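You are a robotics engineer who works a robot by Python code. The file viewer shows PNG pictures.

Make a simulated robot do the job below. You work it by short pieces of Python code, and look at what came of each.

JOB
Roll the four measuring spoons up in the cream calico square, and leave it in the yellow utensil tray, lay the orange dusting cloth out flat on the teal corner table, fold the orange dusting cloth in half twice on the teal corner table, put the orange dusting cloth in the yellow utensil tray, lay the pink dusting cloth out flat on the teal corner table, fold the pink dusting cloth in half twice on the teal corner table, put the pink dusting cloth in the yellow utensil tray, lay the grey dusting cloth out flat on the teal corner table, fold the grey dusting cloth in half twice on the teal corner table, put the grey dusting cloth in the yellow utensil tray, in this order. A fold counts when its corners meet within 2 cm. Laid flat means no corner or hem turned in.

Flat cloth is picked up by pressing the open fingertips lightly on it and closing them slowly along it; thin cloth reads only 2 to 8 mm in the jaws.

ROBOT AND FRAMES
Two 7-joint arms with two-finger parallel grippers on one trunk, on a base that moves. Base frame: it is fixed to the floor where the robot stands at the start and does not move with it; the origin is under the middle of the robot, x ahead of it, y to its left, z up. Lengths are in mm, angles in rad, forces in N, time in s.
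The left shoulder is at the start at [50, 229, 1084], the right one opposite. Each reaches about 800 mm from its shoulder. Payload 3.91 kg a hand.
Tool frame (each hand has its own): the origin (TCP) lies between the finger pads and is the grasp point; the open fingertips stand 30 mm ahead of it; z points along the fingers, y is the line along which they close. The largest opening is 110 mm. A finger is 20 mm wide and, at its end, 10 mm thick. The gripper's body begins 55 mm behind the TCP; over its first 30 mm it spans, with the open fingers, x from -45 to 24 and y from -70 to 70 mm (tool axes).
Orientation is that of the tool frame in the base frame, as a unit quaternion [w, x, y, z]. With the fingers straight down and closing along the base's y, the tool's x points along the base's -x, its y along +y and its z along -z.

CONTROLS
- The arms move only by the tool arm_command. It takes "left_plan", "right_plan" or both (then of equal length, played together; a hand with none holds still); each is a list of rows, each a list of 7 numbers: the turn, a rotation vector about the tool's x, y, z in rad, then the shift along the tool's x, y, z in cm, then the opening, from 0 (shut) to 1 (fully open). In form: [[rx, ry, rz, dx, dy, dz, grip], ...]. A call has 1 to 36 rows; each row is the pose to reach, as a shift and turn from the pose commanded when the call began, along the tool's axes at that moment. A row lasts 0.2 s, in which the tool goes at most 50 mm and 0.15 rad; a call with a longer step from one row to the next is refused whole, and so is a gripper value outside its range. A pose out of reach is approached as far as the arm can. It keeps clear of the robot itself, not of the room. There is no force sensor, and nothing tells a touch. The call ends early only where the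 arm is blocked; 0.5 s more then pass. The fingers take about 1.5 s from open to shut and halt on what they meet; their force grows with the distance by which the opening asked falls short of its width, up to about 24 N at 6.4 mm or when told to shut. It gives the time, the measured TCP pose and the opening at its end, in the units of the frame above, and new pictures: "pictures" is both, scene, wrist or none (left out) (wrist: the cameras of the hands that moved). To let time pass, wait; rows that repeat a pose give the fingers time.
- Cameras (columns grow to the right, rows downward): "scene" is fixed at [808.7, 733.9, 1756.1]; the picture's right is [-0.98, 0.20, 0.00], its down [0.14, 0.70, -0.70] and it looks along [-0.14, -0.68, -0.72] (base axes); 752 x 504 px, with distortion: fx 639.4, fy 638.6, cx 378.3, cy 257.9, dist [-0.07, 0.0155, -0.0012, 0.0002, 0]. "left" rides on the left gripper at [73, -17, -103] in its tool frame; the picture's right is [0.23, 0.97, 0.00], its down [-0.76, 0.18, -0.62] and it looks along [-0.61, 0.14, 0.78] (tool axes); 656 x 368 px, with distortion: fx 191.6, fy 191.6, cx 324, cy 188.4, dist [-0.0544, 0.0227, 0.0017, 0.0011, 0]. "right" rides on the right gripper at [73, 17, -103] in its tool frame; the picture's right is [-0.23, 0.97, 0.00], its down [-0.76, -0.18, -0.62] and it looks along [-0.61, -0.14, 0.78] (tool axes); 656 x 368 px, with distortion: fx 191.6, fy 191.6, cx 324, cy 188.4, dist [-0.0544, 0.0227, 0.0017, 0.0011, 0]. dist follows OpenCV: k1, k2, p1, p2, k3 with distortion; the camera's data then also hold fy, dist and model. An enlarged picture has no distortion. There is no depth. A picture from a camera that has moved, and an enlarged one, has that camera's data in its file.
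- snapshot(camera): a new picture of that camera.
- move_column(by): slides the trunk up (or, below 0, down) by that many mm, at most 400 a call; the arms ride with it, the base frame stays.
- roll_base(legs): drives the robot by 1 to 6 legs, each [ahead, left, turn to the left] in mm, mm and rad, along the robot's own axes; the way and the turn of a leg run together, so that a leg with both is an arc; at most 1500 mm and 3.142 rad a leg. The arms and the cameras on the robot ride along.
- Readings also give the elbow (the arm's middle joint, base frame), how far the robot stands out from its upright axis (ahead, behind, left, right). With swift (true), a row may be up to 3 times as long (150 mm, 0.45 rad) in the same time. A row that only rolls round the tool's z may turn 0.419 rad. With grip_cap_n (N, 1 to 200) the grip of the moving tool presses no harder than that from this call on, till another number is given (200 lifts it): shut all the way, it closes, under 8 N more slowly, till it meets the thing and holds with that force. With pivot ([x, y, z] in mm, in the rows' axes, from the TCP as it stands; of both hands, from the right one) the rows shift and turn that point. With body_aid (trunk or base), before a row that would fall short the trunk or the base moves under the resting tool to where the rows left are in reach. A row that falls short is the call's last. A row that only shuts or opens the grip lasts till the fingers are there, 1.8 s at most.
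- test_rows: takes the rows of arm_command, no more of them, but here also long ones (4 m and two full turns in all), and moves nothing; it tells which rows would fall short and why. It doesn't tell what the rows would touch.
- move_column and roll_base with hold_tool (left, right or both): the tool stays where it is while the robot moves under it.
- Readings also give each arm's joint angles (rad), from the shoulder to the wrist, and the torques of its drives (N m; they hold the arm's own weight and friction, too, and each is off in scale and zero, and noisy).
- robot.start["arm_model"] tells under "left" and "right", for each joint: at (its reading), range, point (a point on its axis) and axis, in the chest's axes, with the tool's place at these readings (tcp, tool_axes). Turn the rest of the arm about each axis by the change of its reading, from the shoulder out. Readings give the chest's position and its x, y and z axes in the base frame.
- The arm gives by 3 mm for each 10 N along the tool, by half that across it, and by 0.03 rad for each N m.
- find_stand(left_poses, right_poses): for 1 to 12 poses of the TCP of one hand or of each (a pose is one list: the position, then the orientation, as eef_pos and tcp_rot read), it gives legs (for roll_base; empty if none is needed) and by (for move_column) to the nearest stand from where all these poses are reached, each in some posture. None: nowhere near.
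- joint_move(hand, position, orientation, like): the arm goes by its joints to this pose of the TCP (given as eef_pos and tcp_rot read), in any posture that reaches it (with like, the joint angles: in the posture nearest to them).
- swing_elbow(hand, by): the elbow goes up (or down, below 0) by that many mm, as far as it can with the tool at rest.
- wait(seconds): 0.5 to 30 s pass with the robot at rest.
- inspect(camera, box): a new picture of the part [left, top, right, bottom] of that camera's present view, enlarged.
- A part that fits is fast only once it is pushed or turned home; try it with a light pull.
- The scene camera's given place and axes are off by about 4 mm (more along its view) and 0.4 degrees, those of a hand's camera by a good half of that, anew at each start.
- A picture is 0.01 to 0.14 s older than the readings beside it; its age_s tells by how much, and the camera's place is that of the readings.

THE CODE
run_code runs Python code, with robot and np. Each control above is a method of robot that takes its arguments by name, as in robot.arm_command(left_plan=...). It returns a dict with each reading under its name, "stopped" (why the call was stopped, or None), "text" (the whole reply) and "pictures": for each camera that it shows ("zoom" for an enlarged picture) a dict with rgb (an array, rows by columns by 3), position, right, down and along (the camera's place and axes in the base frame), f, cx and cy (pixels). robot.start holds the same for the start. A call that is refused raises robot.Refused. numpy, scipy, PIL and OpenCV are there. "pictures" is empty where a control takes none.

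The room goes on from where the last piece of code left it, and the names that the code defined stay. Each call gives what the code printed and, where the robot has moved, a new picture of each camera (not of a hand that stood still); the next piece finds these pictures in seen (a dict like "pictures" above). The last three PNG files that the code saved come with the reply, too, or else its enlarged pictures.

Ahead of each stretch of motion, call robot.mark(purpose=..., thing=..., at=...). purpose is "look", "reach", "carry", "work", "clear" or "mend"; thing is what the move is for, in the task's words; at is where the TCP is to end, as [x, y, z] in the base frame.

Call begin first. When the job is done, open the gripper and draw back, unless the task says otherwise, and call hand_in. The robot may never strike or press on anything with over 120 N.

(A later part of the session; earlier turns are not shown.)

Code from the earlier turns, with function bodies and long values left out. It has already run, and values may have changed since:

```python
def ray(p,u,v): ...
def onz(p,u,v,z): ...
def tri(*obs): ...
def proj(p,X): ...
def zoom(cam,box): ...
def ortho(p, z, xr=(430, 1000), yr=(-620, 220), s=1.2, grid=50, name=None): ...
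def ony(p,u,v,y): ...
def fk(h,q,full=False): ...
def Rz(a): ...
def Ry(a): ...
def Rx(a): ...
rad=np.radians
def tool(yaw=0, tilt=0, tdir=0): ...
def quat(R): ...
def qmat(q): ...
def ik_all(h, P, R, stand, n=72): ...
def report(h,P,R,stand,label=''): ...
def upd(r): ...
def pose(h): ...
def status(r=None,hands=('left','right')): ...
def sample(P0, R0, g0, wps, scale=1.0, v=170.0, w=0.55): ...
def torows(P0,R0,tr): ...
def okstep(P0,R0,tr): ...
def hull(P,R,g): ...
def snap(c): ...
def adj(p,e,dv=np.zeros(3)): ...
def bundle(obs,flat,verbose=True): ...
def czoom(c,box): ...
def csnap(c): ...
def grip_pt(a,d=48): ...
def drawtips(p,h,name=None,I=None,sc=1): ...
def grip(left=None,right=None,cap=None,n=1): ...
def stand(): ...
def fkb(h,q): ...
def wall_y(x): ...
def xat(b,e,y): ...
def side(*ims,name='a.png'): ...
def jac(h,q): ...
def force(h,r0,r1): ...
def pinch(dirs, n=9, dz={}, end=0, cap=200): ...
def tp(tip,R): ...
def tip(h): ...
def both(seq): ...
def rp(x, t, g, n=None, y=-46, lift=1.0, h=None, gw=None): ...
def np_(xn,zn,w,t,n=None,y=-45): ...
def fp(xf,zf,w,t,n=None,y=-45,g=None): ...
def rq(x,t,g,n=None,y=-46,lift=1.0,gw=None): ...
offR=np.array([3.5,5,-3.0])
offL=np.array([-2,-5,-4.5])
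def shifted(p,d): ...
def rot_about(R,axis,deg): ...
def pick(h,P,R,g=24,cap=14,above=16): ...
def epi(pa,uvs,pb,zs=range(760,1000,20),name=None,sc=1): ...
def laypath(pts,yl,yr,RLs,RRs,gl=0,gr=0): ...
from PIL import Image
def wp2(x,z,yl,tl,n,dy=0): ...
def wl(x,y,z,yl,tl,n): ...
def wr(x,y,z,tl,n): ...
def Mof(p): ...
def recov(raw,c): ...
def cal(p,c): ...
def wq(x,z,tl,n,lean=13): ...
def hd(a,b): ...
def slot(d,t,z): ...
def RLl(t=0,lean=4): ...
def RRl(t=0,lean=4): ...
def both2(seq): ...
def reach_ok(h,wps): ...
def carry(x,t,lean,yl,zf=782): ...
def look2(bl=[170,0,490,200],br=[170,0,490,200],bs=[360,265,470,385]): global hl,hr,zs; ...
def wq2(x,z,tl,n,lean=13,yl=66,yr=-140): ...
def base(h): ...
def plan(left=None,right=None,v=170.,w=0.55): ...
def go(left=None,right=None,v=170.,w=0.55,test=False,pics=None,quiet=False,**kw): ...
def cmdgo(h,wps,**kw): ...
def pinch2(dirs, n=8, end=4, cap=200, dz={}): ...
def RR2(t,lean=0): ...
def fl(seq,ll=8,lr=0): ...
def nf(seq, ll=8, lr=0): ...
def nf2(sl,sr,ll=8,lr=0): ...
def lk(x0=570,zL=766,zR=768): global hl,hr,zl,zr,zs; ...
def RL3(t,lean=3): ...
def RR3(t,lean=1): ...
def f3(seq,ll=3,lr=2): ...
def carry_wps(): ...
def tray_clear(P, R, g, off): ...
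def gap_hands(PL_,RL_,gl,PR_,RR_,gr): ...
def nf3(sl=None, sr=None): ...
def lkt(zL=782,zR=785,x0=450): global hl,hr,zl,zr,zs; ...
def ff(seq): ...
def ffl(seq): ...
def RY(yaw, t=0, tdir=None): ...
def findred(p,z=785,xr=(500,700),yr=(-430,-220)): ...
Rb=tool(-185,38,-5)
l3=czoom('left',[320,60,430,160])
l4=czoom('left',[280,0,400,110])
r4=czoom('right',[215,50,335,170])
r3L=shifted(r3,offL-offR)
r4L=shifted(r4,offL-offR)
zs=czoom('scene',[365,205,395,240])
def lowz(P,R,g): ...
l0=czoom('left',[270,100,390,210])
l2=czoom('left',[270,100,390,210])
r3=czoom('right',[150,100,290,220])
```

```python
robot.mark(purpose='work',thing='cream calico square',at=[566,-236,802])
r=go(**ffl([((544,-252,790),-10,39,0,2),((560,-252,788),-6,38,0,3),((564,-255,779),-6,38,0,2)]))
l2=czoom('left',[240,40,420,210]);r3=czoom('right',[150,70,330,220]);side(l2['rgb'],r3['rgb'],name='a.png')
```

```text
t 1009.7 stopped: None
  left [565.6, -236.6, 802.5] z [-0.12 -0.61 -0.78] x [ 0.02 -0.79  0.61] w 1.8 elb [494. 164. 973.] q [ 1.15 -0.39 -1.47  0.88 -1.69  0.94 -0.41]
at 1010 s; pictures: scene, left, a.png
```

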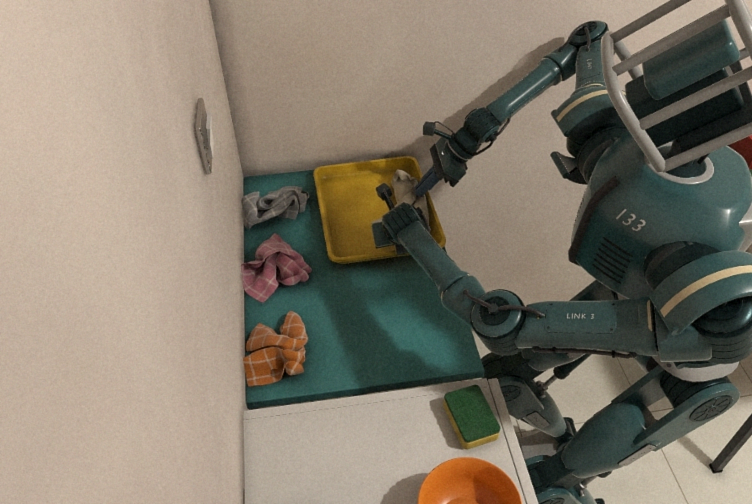

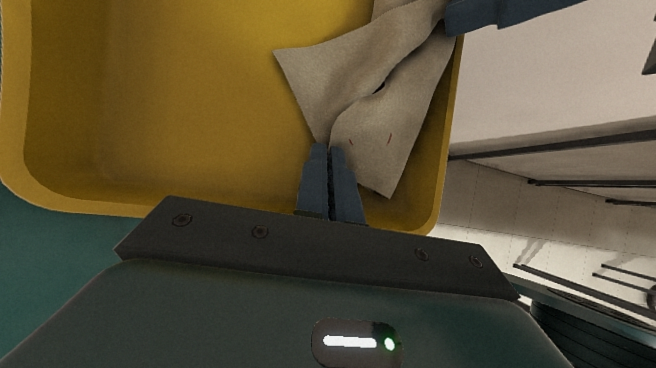

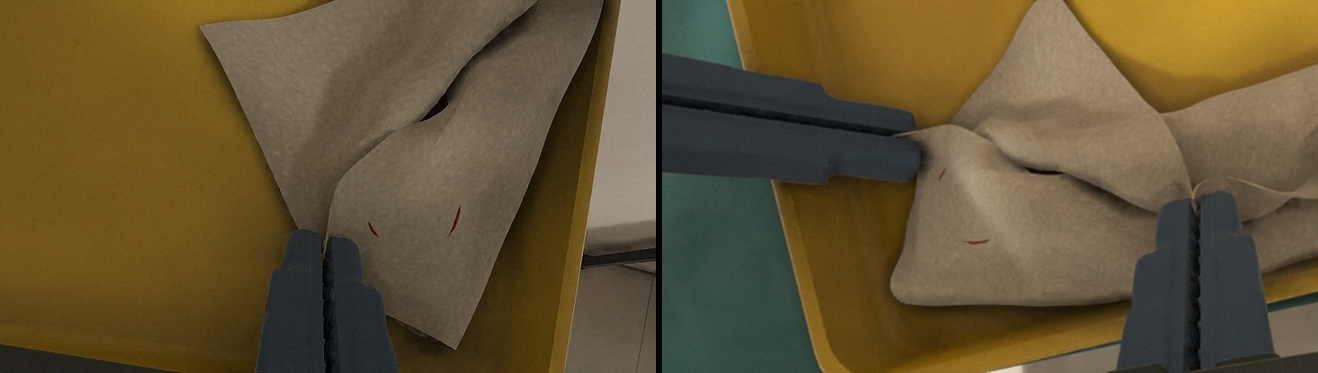

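```python
robot.mark(purpose='reach',thing='cream calico square',at=[590,-335,850])
W=ffl([((562,-255,780),-6,38,0,1),((570,-254,780),-6,38,16,3),((572,-238,802),-4,38,20,3),((560,-170,850),4,36,24,4),((540,-80,880),5,33,24,6)])
Rw=tool(-205,0,0)
Wr=[(tp([499,-365,802],Rb),Rb,0,1),(tp([499,-365,802],Rb),Rb,20,3),(tp([494,-365,826],Rb),Rb,24,3),(tp([520,-360,836],tool(-190,22,-5)),tool(-190,22,-5),24,4),(tp([585,-340,822],Rw),Rw,24,6)]
print([gap_hands(a[0],a[1],24,b[0],b[1],24)[0] for a,b in zip(W['left'],Wr)])
if go(right=Wr,**W,test=True): r=go(right=Wr,**W,grip_cap_n=200)
zr=czoom('right',[190,60,440,250]);zs=czoom('scene',[365,160,445,255]);side(zr['rgb'],zs['rgb'],name='a.png')
```

```text
[81.9, 83.1, 99.5, 127.7, 171.7]
left rows 17 min tip z 773 body z 812 max x 651 y -263..50
right rows 17 min tip z 796 body z 841 max x 685 y -432..-258
every row is in reach
t 1019.2 stopped: None
  left [526.1, -62.3, 904.0] z [ 0.04 -0.55 -0.84] x [-0.09 -0.84  0.54] w 23.7 elb [ 549.  339. 1030.] q [ 1.39  0.19 -1.47  1.91 -1.86  1.13  0.11]
  right [584.4, -338.5, 852.1] z [-0. -0. -1.] x [ 0.9  -0.43  0.  ] w 24.2 elb [ 305. -446. 1071.] q [ 1.42  1.33 -1.53  1.8  -1.63  1.48  0.87]
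at 1019 s; pictures: scene, right, left, a.png
```

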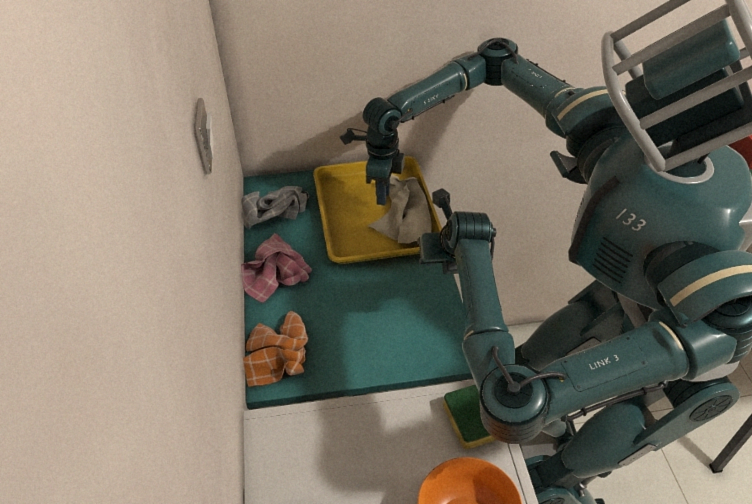

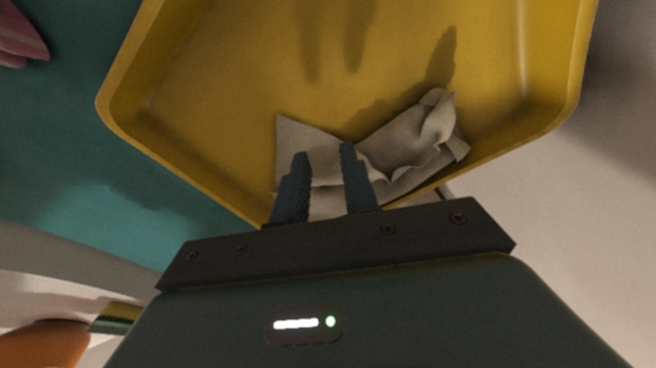

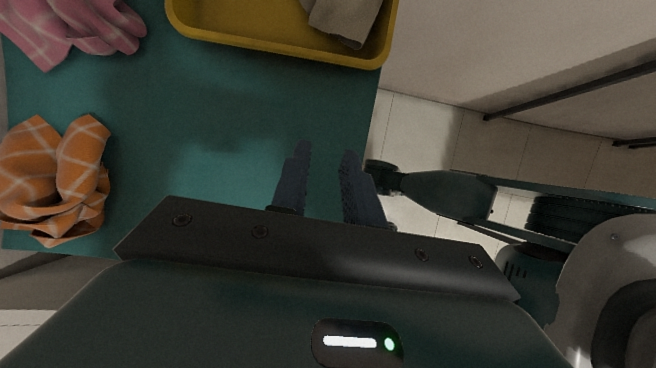

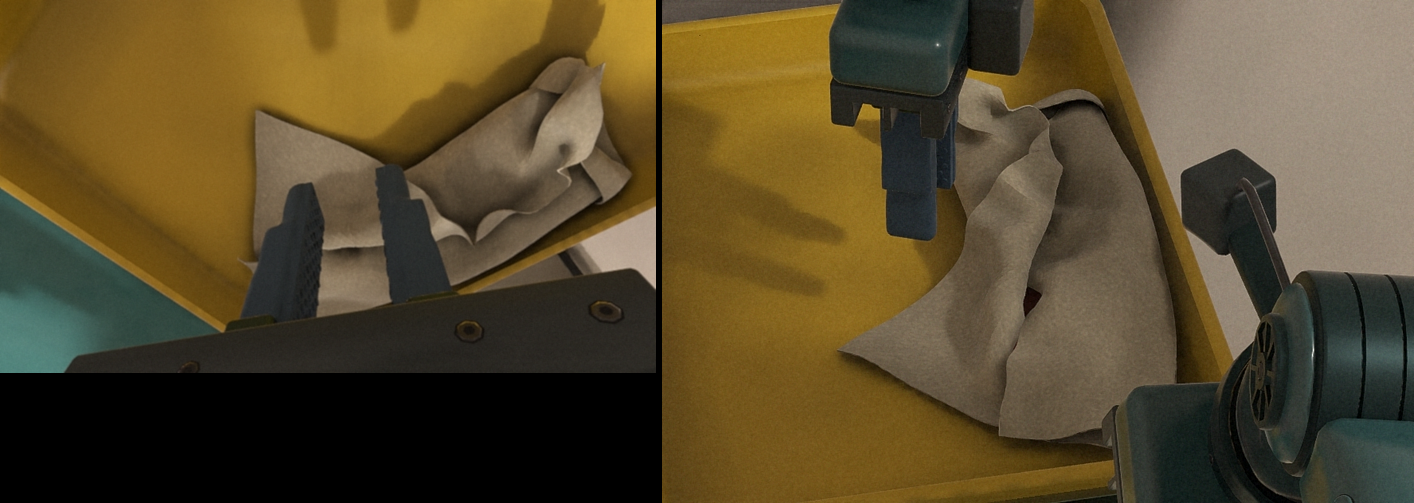

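```python
r3=czoom('right',[265,100,365,200]);s3=czoom('scene',[365,200,410,245]);side(r3['rgb'],s3['rgb'],name='a.png')
hr=csnap('right');zsS=shifted(zs,offR)
side(ortho(hr,772,(460,640),(-480,-210),2.6,grid=10),ortho(zsS,772,(460,640),(-480,-210),2.6,grid=10),name='b.png')
```

```text
at 1019 s; pictures: a.png, b.png
```

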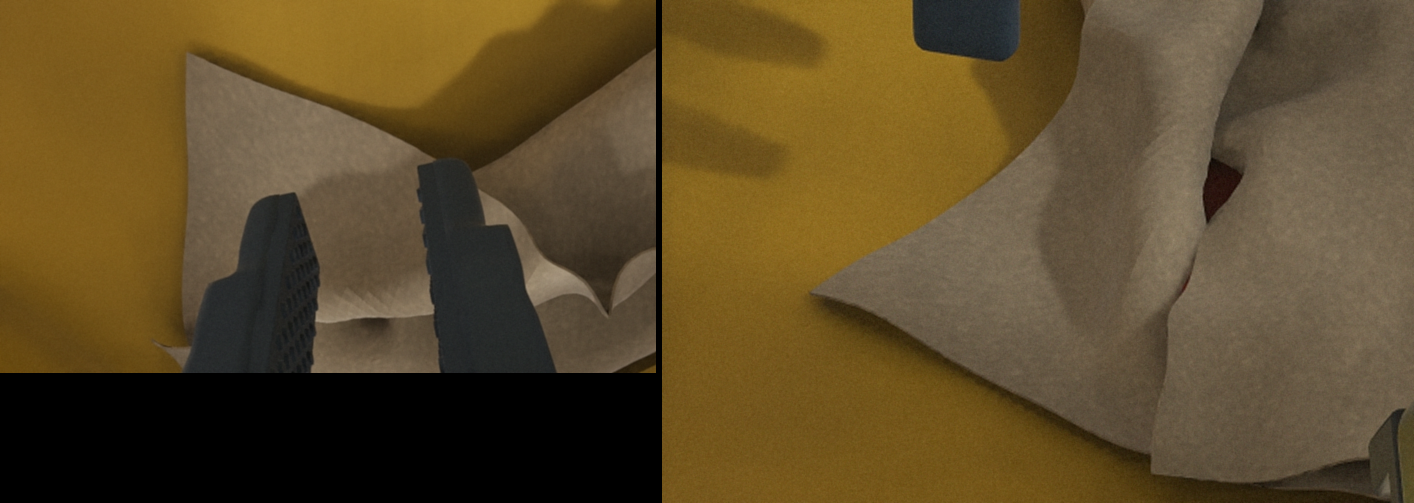

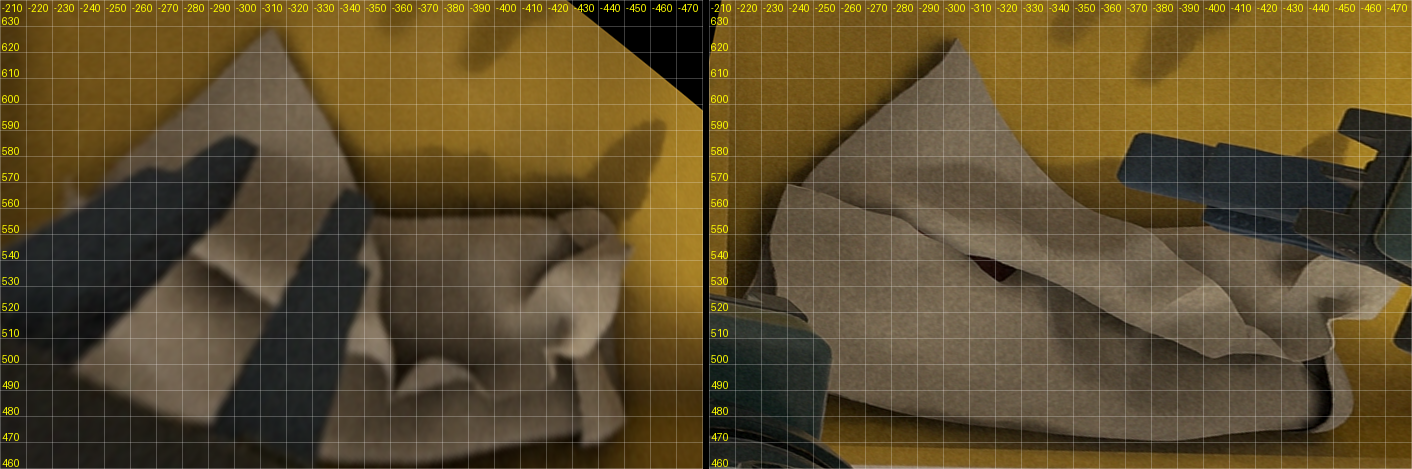

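```python
Rp=tool(-139.5);pc=np.array([602,-300,0.])
robot.mark(purpose='reach',thing='cream calico square',at=[602,-300,795])
r=go(right=[(pc+[0,0,815],Rp,24,6)])
hr=csnap('right');ortho(hr,770,(530,660),(-370,-230),4.5,grid=10,name='a.png')
print(robot.start['arm_model']['right']['range'])
for t,l in[(20,5),(30,5),(30,20),(40,20),(40,30)]:
    W=ff([((585,-255,825),0,4,0,6),((540,-240,835),t/2,l,0,6),((490,-240,797),t,l,0,6)])
    tr,n=plan(None,W['right'],170,0.55)
    s=robot.test_rows(right_plan=torows(*base('right'),tr['right']))['text'];w=W['right'][-1]
    print(t,l,s[:140],tray_clear(w[0],w[1],20,offR+np.array([-12,0,0])),gap_hands(*pose('left'),24,w[0],w[1],20)[0])
```

```text
t 1021.8 stopped: None
  right [600.8, -299.2, 814.6] z [-0. -0. -1.] x [ 0.76  0.65 -0.  ] w 24.2 elb [ 339. -434. 1060.] q [ 1.38  1.21 -1.59  1.78 -1.68  1.4  -0.16]
[[-1.15192, 2.96706], [-0.40143, 2.56563], [-2.56563, 2.56563], [0.03491, 2.51327], [-2.86234, 2.86234], [-2.00713, 2.00713], [-3.00197, 3.00197]]
20 5 every row is in reach (-4.7, array([ 479., -254.,  792.])) 86.3
30 5 right hand would fall short: row 21, 22, 23, 24 (row 21: joint 4 at its end (1 is at the shoulder); short by 4.0 mm and 0.017 rad; the last  (-7.8, array([ 481., -254.,  789.])) 90.9
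30 20 every row is in reach (-9.4, array([ 482., -253.,  787.])) 130.0
40 20 every row is in reach (-7.4, array([ 485., -254.,  785.])) 136.8
40 30 every row is in reach (-7.1, array([ 480., -258.,  790.])) 161.2
at 1022 s; pictures: scene, right, a.png
```

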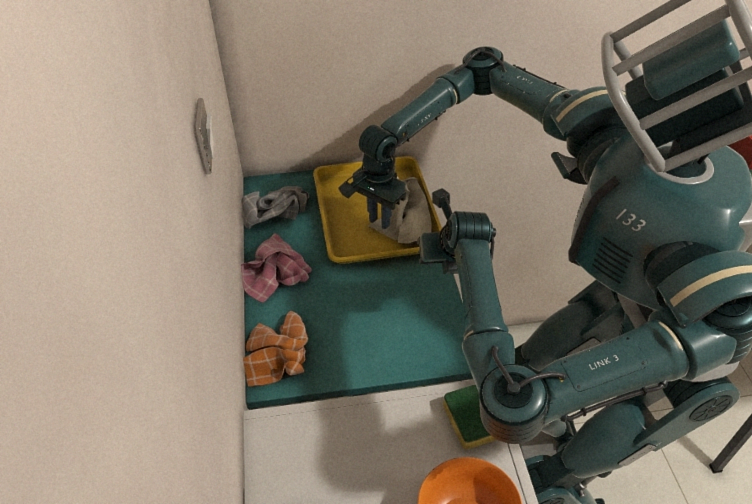

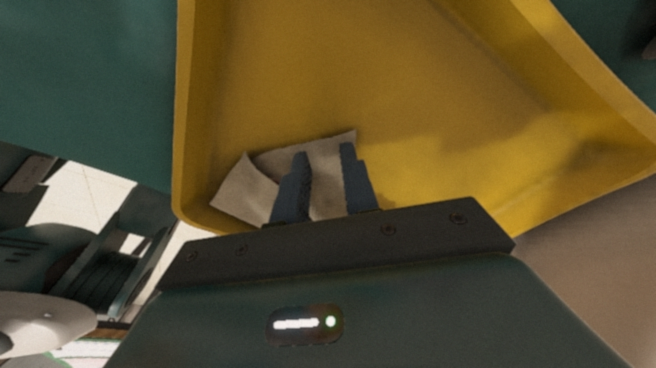

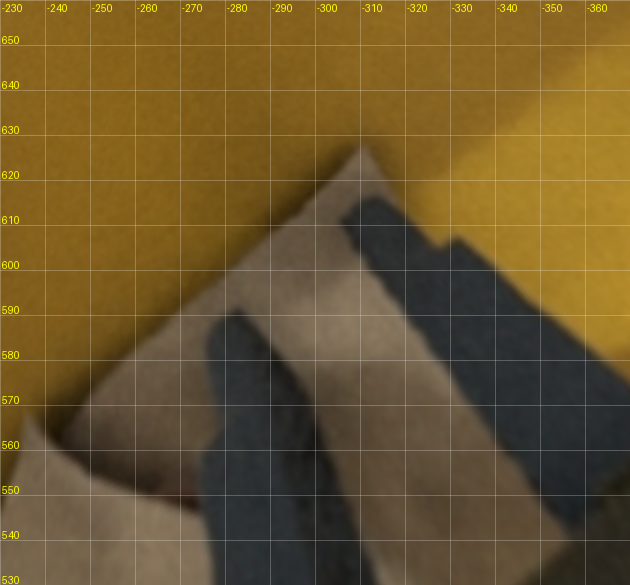

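```python
pc=np.array([602.2,-299.7,0.])
r=go(right=[(pc+[0,0,801],Rp,25,2),(pc+[0,0,794.8],Rp,25,2)],quiet=True)
z0=czoom('right',[260,100,400,200]);print(pose('right')[0])
r=pinch2({'right':np.array([-0.67,0.74,0])*0.15},n=7,end=4.5,cap=200)
r=pinch2({'right':np.array([0,0,0])},n=1,end=0,cap=5,dz={'right':4.5})
if r['right_width']>1:
    robot.mark(purpose='work',thing='cream calico square',at=[592,-258,845])
    Rq=tool(-120)
    r=go(right=[([599,-292,815],Rp,0,2),([597,-272,832],Rq,0,3),(tp([588,-252,818],RRl(0,4)),RRl(0,4),0,4)])
zr=czoom('right',[190,60,440,250]);zs=czoom('scene',[365,160,445,255]);side(zr['rgb'],zs['rgb'],name='a.png');Image.fromarray(z0['rgb']).save('b.png')
```

```text
[ 602.2 -298.6  798.7]
t 1025.6 stopped: None
  right [600.7, -296.0, 798.6] z [ 0.  0. -1.] x [0.76 0.65 0.  ] w 3.2 elb [ 341. -433. 1054.] q [ 1.35  1.2  -1.6   1.78 -1.7   1.36 -0.16]
t 1026.3 stopped: None
  right [599.5, -296.7, 798.8] z [ 0.  0. -1.] x [0.76 0.65 0.  ] w 0.0 elb [ 339. -433. 1055.] q [ 1.35  1.21 -1.6   1.78 -1.7   1.36 -0.15]
at 1027 s; pictures: scene, right, a.png, b.png
```

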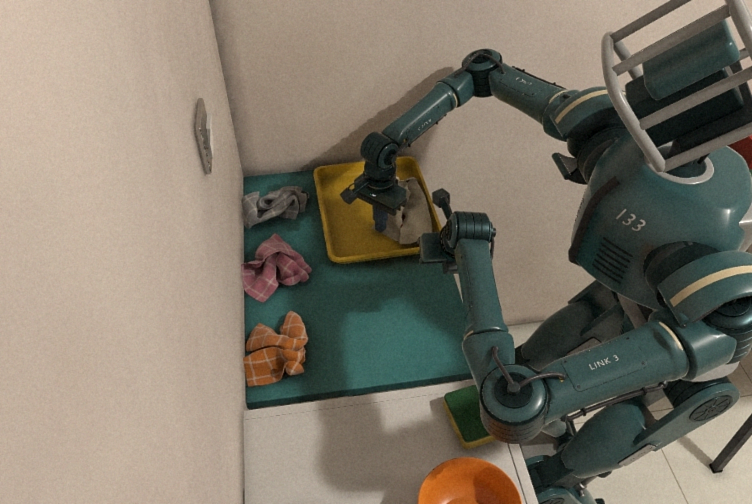

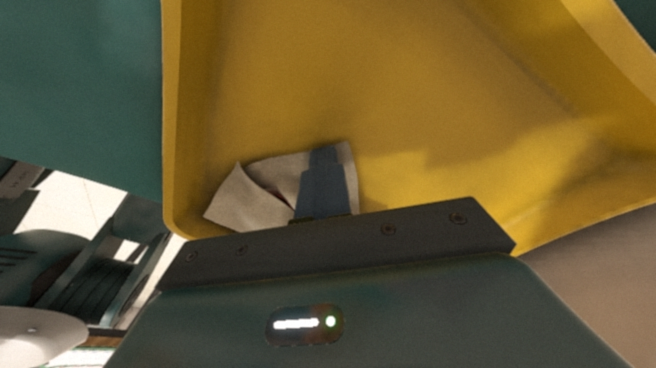

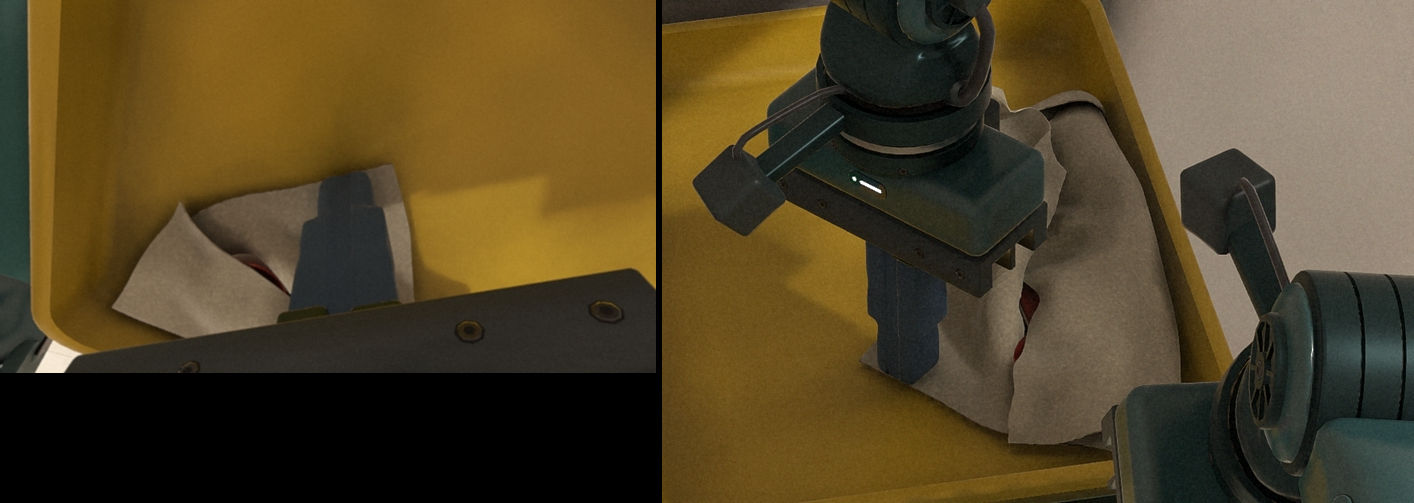

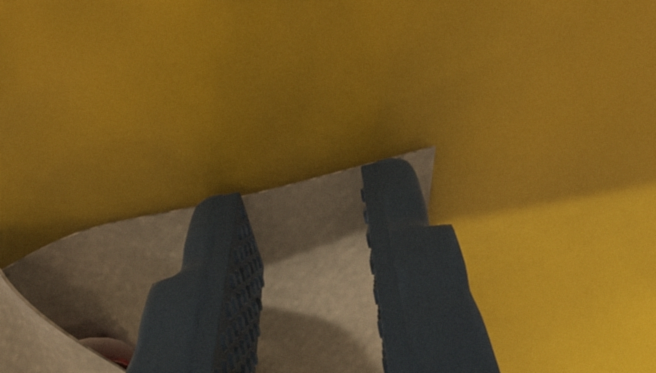

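```python
hr=csnap('right');ortho(hr,769.5,(530,660),(-370,-230),4.5,grid=10,name='b.png')
print(onz(zr,391,165,769.5).round(1),onz(zr,320,180,769.5).round(1),onz(zr,230,200,769.5).round(1),onz(zr,412,260,770).round(1))
```

```text
[ 619.2 -303.2  769.5] [ 600.6 -281.2  769.5] [ 574.9 -251.5  769.5] [ 582.9 -336.9  770. ]
at 1027 s; pictures: b.png
```

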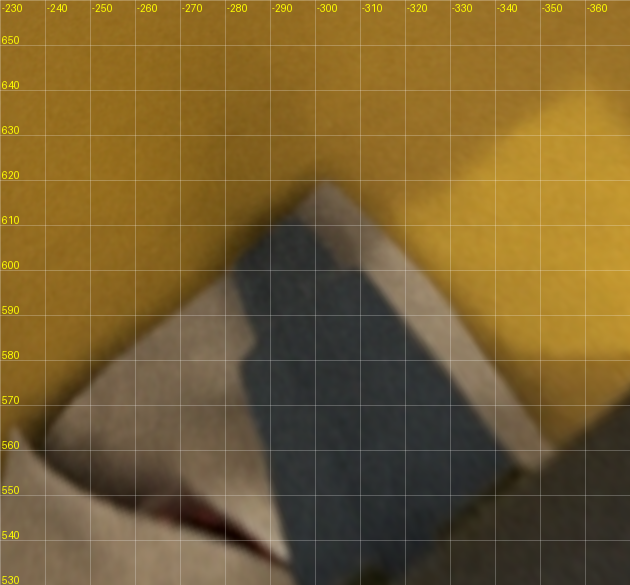

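```python
robot.mark(purpose='mend',thing='cream calico square',at=[591,-288,794])
Rp2=tool(-139.5,0.4,-49.5);pc=np.array([591.2,-289,0.])
P0=base('right')[0]
r=go(right=[(P0+[0,0,7],Rp2,4,1),(pc+[0,0,809],Rp2,36,4),(pc+[0,0,801],Rp2,36,2),(pc+[0,0,793],Rp2,36,2)],quiet=True,grip_cap_n=200)
z0=czoom('right',[260,100,400,200]);print(pose('right')[0])
r=pinch2({'right':np.array([0,0,0])},n=9,end=4.5,cap=200)
z1=czoom('right',[260,100,400,200])
r=pinch2({'right':np.array([0,0,0])},n=1,end=0,cap=5,dz={'right':6})
if r['right_width']>1:
    robot.mark(purpose='work',thing='cream calico square',at=[582,-252,845])
    Rq=tool(-120)
    r=go(right=[([590,-285,815],Rp,0,2),([588,-268,830],Rq,0,3),(tp([580,-250,815],RRl(0,4)),RRl(0,4),0,4)])
zr=czoom('right',[190,60,440,250]);zs=czoom('scene',[365,160,445,255]);side(zr['rgb'],zs['rgb'],name='a.png');side(z0['rgb'],z1['rgb'],name='b.png')
```

```text
[ 590.9 -288.1  798.4]
t 1032.9 stopped: None
  right [591.8, -287.6, 798.3] z [ 0.01 -0.   -1.  ] x [0.76 0.65 0.01] w 3.9 elb [ 336. -434. 1054.] q [ 1.33  1.22 -1.59  1.83 -1.73  1.35 -0.11]
t 1033.4 stopped: None
  right [590.9, -288.3, 798.9] z [ 0.01 -0.   -1.  ] x [0.76 0.65 0.  ] w 1.8 elb [ 336. -435. 1054.] q [ 1.33  1.22 -1.59  1.83 -1.72  1.36 -0.12]
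t 1036.2 stopped: None
  right [579.2, -251.3, 845.4] z [ 0.    0.07 -1.  ] x [0.06 1.   0.07] w 2.1 elb [ 334. -436. 1067.] q [ 1.43  1.23 -1.56  1.95 -1.61  1.42 -0.84]
at 1037 s; pictures: scene, right, a.png, b.png
```

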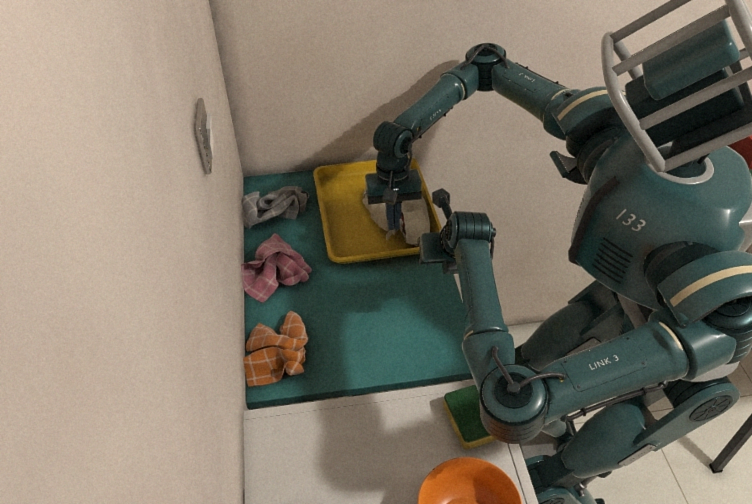

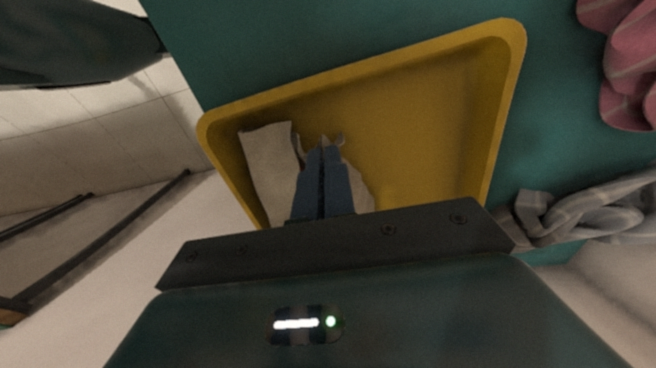

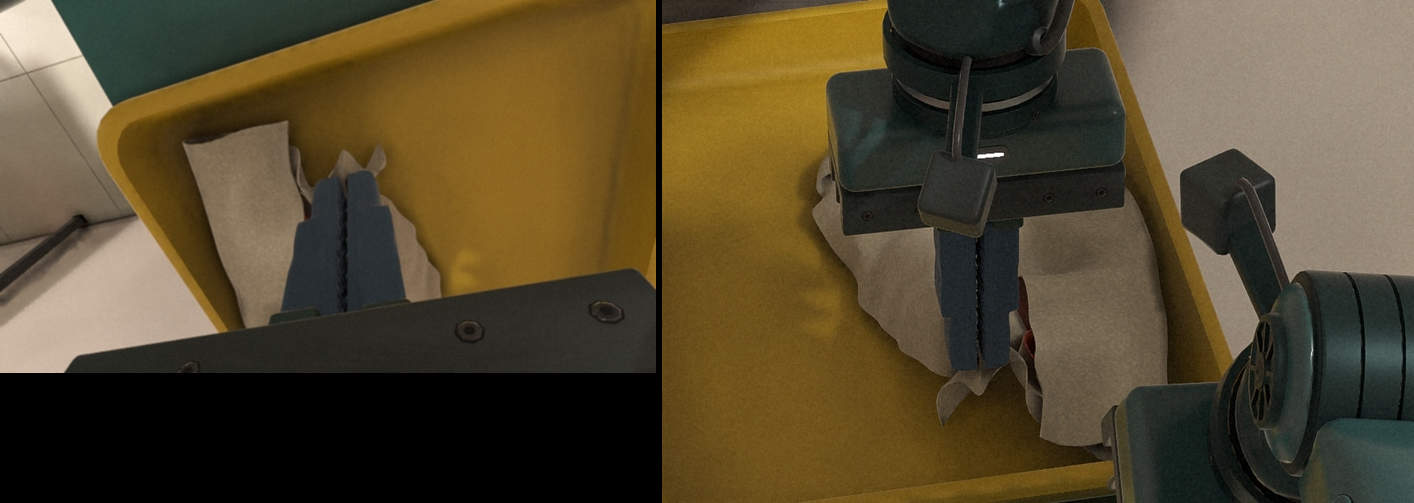

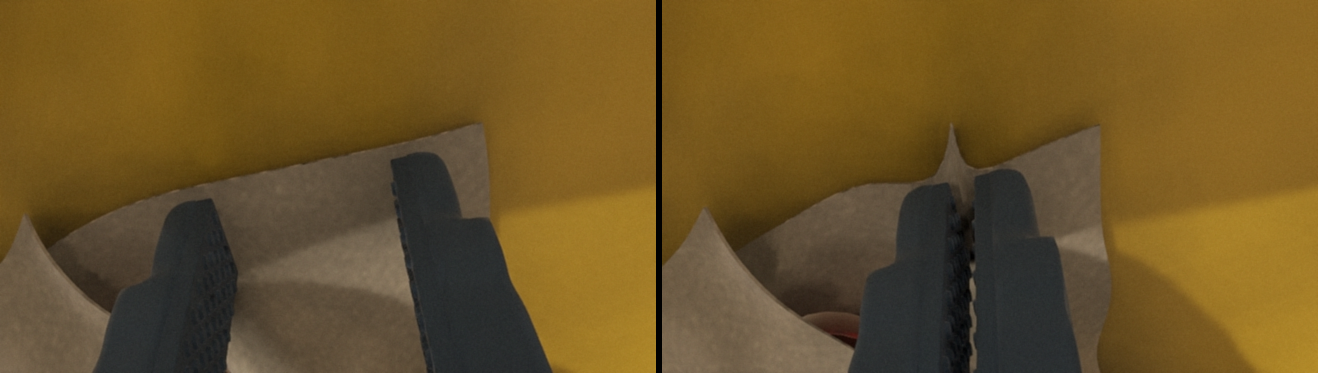

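```python
r3=czoom('right',[290,115,370,185]);s3=czoom('scene',[378,220,418,250]);side(r3['rgb'],s3['rgb'],name='a.png')
zsS=shifted(zs,offR)
print('tip',tri((zr,380,146),(zsS,281,423)))
print('hem',tri((zr,386,160),(zsS,276,400)))
print('pleat',tri((zr,345,149),(zsS,320,393)))
print('flap corner',tri((zr,288,121),(zsS,379,437)))
zl=czoom('left',[250,0,410,70]);Image.fromarray(zl['rgb']).save('b.png')
```

```text
tip (array([ 593.84319523, -241.58148147,  782.59820578]), [1.0, 1.0])
hem (array([ 595.21226783, -245.20954953,  792.6585816 ]), [1.0, 1.0])
pleat (array([ 580.26979508, -230.75869269,  806.87862069]), [1.1, 1.1])
flap corner (array([ 558.05450289, -217.37127304,  789.97540022]), [0.9, 0.9])
at 1041 s; pictures: a.png, b.png
```

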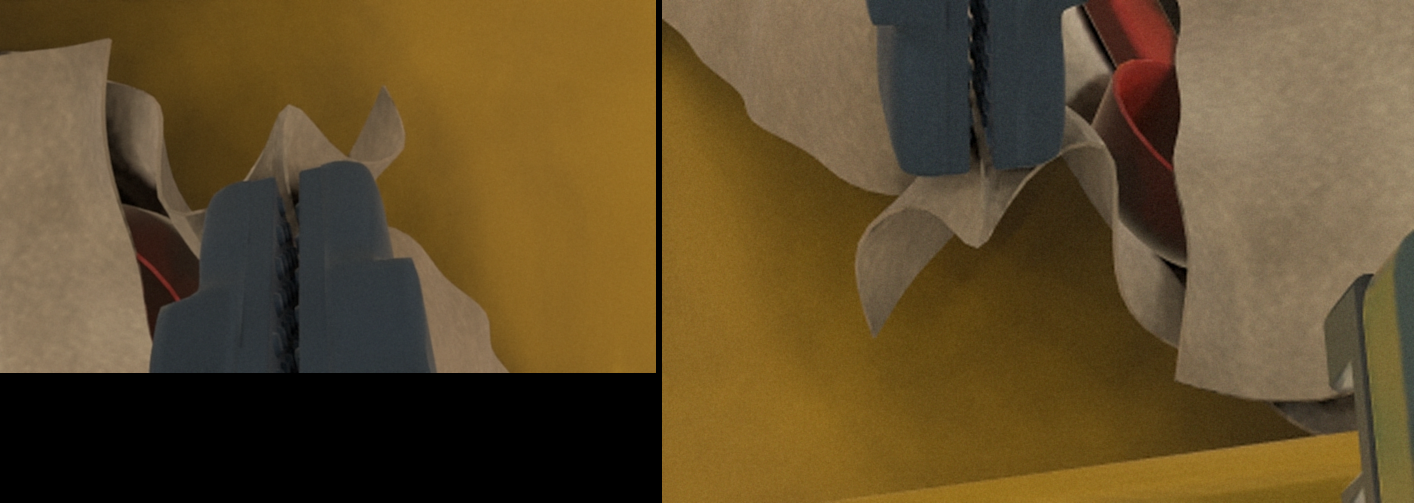

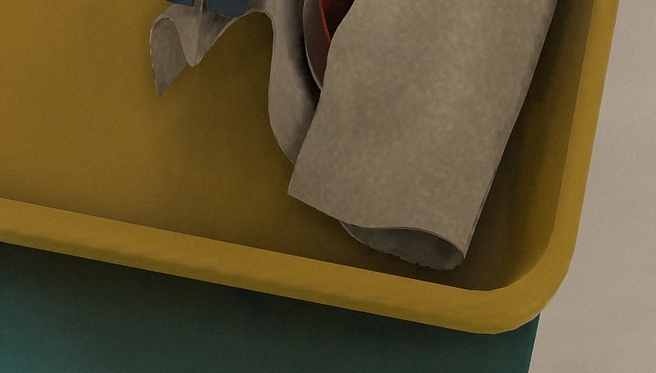

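```python
for tr_,lr,tl_,ll in[(0,40,10,40),(-10,42,12,40),(0,46,8,42),(-10,46,15,42)]:
    RR_=RRl(tr_,lr);PR_=tp([578,-252,818],RR_)
    RL_=RLl(tl_,ll);PL_=tp(np.array([592,-234,800]),RL_)
    g=gap_hands(PL_,RL_,20,PR_,RR_,2)
    # camera-to-camera gap
    cR=PR_+RR_@np.array([73,17,-103]);cL=PL_+RL_@np.array([73,-17,-103])
    tr,n=plan([(PL_+offL-offR,RL_,20,10)],[(PR_,RR_,0,10)],170,0.55)
    s=robot.test_rows(**{h+'_plan':torows(*base(h),t) for h,t in tr.items()})['text']
    print(tr_,lr,tl_,ll,g,'cams',np.round(cR),np.round(cL),round(np.linalg.norm(cR-cL)),s[:200])
```

```text
0 40 10 40 (17.3, array([ 570., -234.,  810.]), array([ 567., -244.,  824.])) cams [ 593. -283.  967.] [ 585. -204.  949.] 81 every row is in reach
-10 42 12 40 (17.5, array([ 600., -242.,  808.]), array([ 590., -245.,  823.])) cams [ 618. -289.  960.] [ 579. -204.  949.] 95 every row is in reach
0 46 8 42 (18.0, array([ 570., -233.,  811.]), array([ 567., -244.,  825.])) cams [ 592. -298.  963.] [ 590. -199.  949.] 100 every row is in reach
-10 46 15 42 (17.2, array([ 599., -242.,  809.]), array([ 590., -246.,  823.])) cams [ 617. -299.  958.] [ 572. -198.  947.] 111 every row is in reach
at 1041 s; pictures: scene
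```

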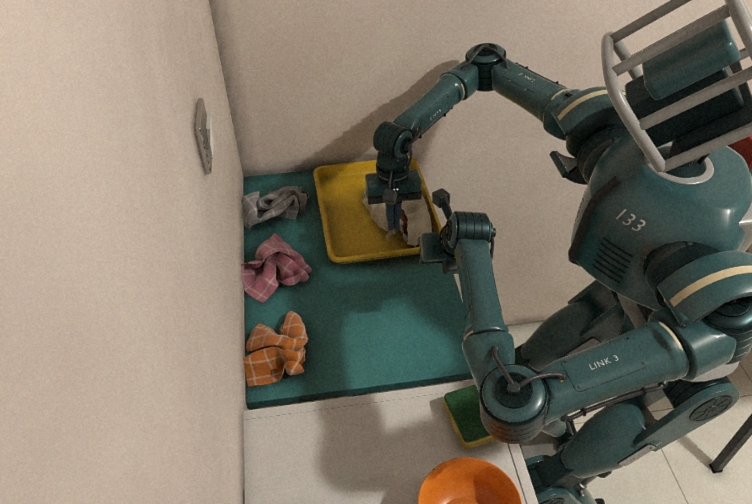

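```python
robot.mark(purpose='reach',thing='cream calico square',at=[583,-222,822])
RR_=RRl(0,44);RL_=RLl(8,42);hl_=np.array([592,-234,800])+offL-offR
Wl=[(tp([570,-150,860],RLl(7,38)),RLl(7,38),22,6),(tp(hl_-35*RL_[:,2],RL_),RL_,22,5)]
Wr=[(tp([579,-251,817],RRl(0,28)),RRl(0,28),0,6),(tp([578,-252,818],RR_),RR_,0,5)]
print([gap_hands(a[0],a[1],22,b[0],b[1],2)[0] for a,b in zip(Wl,Wr)])
if go(left=Wl,right=Wr,test=True): r=go(left=Wl,right=Wr)
l3=czoom('left',[260,60,400,190]);r3=czoom('right',[260,80,400,200]);side(l3['rgb'],r3['rgb'],name='a.png')
```

```text
[86.3, 18.2]
left rows 11 min tip z 815 body z 847 max x 654 y -229..44
right rows 11 min tip z 811 body z 848 max x 651 y -399..-170
every row is in reach
t 1044.0 stopped: None
  left [580.8, -200.0, 846.3] z [ 0.06 -0.67 -0.74] x [-0.13 -0.74  0.66] w 22.3 elb [527. 226. 988.] q [ 1.24 -0.18 -1.51  1.28 -1.92  0.85 -0.19]
  right [576.3, -271.7, 839.3] z [ 0.04  0.69 -0.72] x [0.04 0.72 0.69] w 2.1 elb [ 283. -450. 1058.] q [ 1.2   1.39 -1.48  1.66 -0.86  1.18 -1.56]
at 1044 s; pictures: scene, right, left, a.png
```

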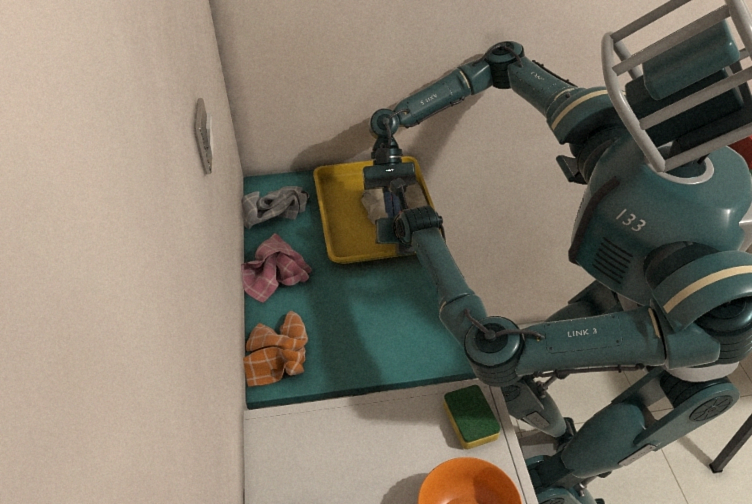

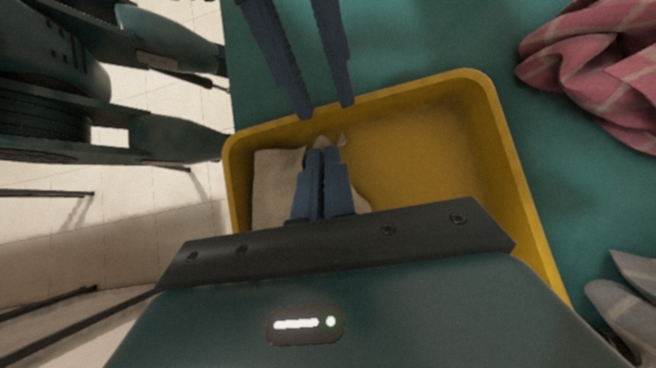

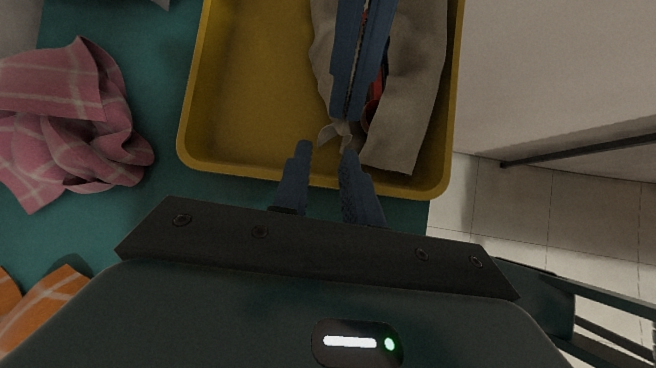

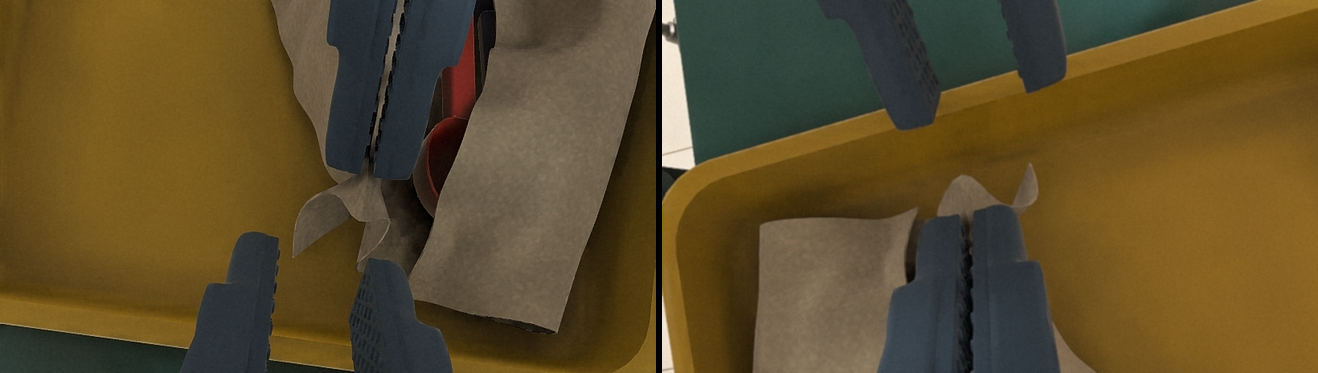

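```python
PL,RLm=pose('left');PRm,RRm=pose('right')
# find the offset right frame -> left frame from the fingertips that each camera sees
cR=PRm+RRm@np.array([10,0,30.]);  
sg=np.sign(RLm[0,1]);cLf=PL+RLm@np.array([10,sg*11.15,30.]);cLn=PL+RLm@np.array([10,-sg*11.15,30.])
print(proj(l3,(cR+offL-offR)[None]),proj(r3,np.array([cLf,cLn])+offR-offL))
r3L=shifted(r3,offL-offR)
for n,a,b in[('tip',(293,257),(368,163)),('curl',(301,207),(377,190)),('pleat',(362,221),(303,175)),('rfinger',(370,176),(303,213))]:
    X,e=tri((l3,*a),(r3L,*b));print(n,np.round(X,1),e)
print('right fingertip +y corner (L frame)',np.round(cR+offL-offR,1),'left tip',np.round(tip('left'),1))
```

```text
[[353.01034324 167.89525906]] [[361.63960945  78.96131147]
 [273.92224657 106.76403455]]
tip [ 588.8 -234.   795.6] [1.3, 1.3]
curl [ 588.4 -246.7  807.3] [2.0, 2.0]
pleat [ 570.1 -240.8  817.3] [2.2, 2.2]
rfinger [ 569.  -252.4  822. ] [1.6, 1.6]
right fingertip +y corner (L frame) [ 572.5 -253.7  823.1] left tip [ 582.6 -220.2  824.1]
at 1044 s; pictures: none, as the robot has not moved
```

```python
c=np.array([589.5,-246,795.5])
r=go(left=[(tp(c-16*RL_[:,2],RL_),RL_,18,2),(tp(c,RL_),RL_,18,3)],quiet=True,grip_cap_n=200)
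l0=czoom('left',[270,90,390,200])
r=go(left=[(tp(c,RL_),RL_,4.5,3)],quiet=True)
r=grip(left=0,cap=5)
l3=czoom('left',[270,90,390,200]);side(l0['rgb'],l3['rgb'],name='a.png');r3=czoom('right',[260,80,400,200]);Image.fromarray(r3['rgb']).save('b.png')
```

```text
widths 2.3 2.1 None
at 1052 s; pictures: scene, left, a.png, b.png
```

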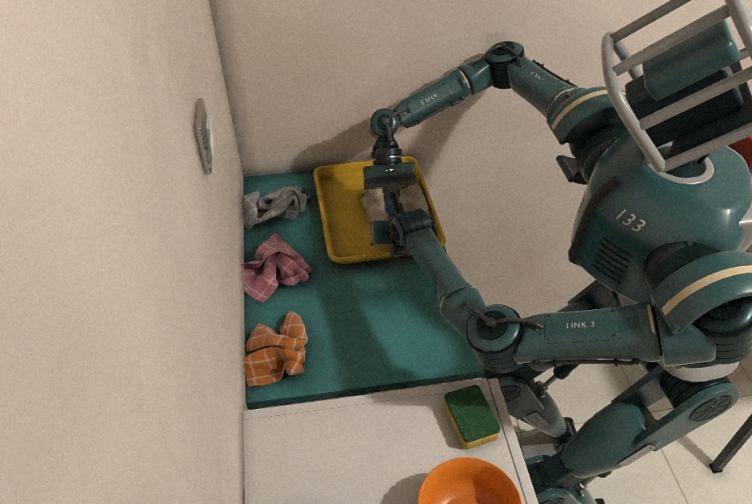

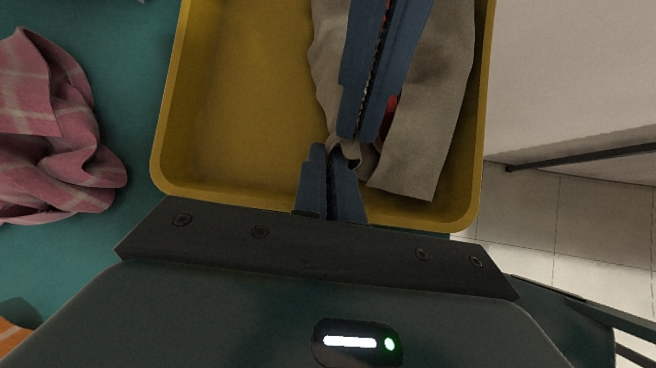

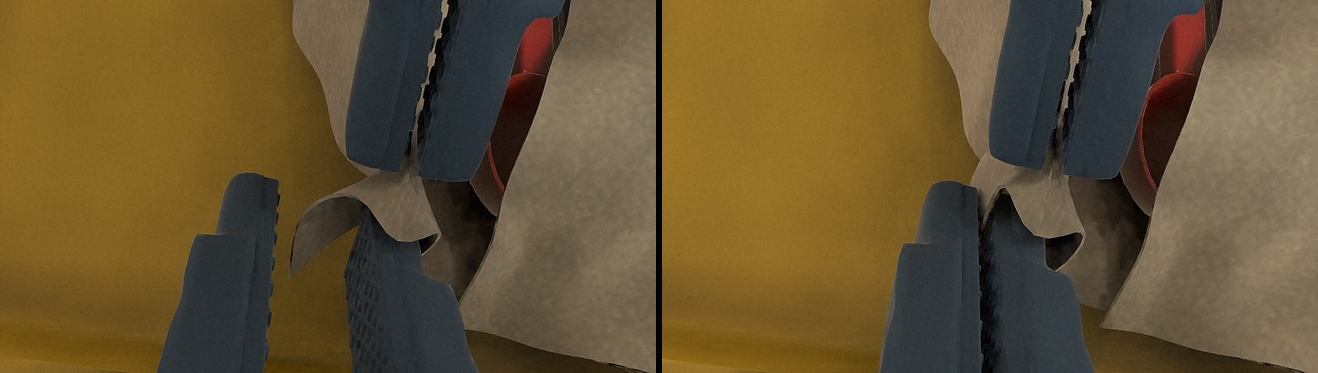

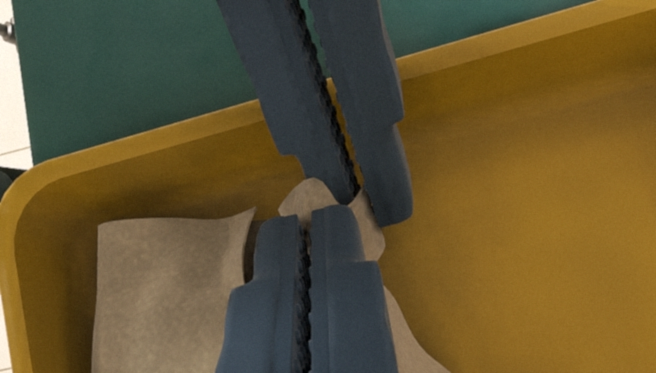

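```python
robot.mark(purpose='reach',thing='cream calico square',at=[570,-390,865])
Rv=tool(-150,6,60)
Wr=[(tp([578,-252,818],RR_),RR_,16,3),(tp(np.array([578,-252,818])-30*RR_[:,2],RR_),RR_,20,3),(tp([575,-340,850],RRl(0,24)),RRl(0,24),24,4),(tp([570,-385,835],tool(-183)),tool(-183),24,9)]
RL2=RLl(14,38)
Wl=[(tp(c,RL_),RL_,0,3),(tp(c,RL_),RL_,0,3),(tp([605,-240,808],RLl(11,40)),RLl(11,40),0,4),(tp([628,-240,805],RL2),RL2,0,9)]
print([gap_hands(a[0],a[1],2,b[0],b[1],22)[0] for a,b in zip(Wl,Wr)])
if go(left=Wl,right=Wr,test=True): r=go(left=Wl,right=Wr,grip_cap_n=5)
l3=czoom('left',[240,0,460,200]);r3=czoom('right',[150,50,450,240]);side(l3['rgb'],r3['rgb'],name='a.png')
zs=czoom('scene',[355,160,445,255]);Image.fromarray(zs['rgb']).save('z.png')
```

```text
[8.3, 38.3, 75.6, 77.1]
left rows 35 min tip z 787 body z 818 max x 691 y -254..-98
right rows 35 min tip z 811 body z 848 max x 665 y -480..-244
every row is in reach
t 1064.8 stopped: None
  left [622.2, -221.1, 827.4] z [ 0.15 -0.63 -0.76] x [-0.19 -0.78  0.6 ] w 1.8 elb [514. 187. 996.] q [ 1.25 -0.31 -1.54  1.01 -1.92  0.81 -0.33]
  right [569.1, -384.1, 864.8] z [-0.  0. -1.] x [ 1.   -0.05 -0.  ] w 24.2 elb [ 277. -452. 1074.] q [ 1.35  1.42 -1.42  1.76 -1.61  1.51  0.34]
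at 1066 s; pictures: scene, right, left, a.png, z.png
```

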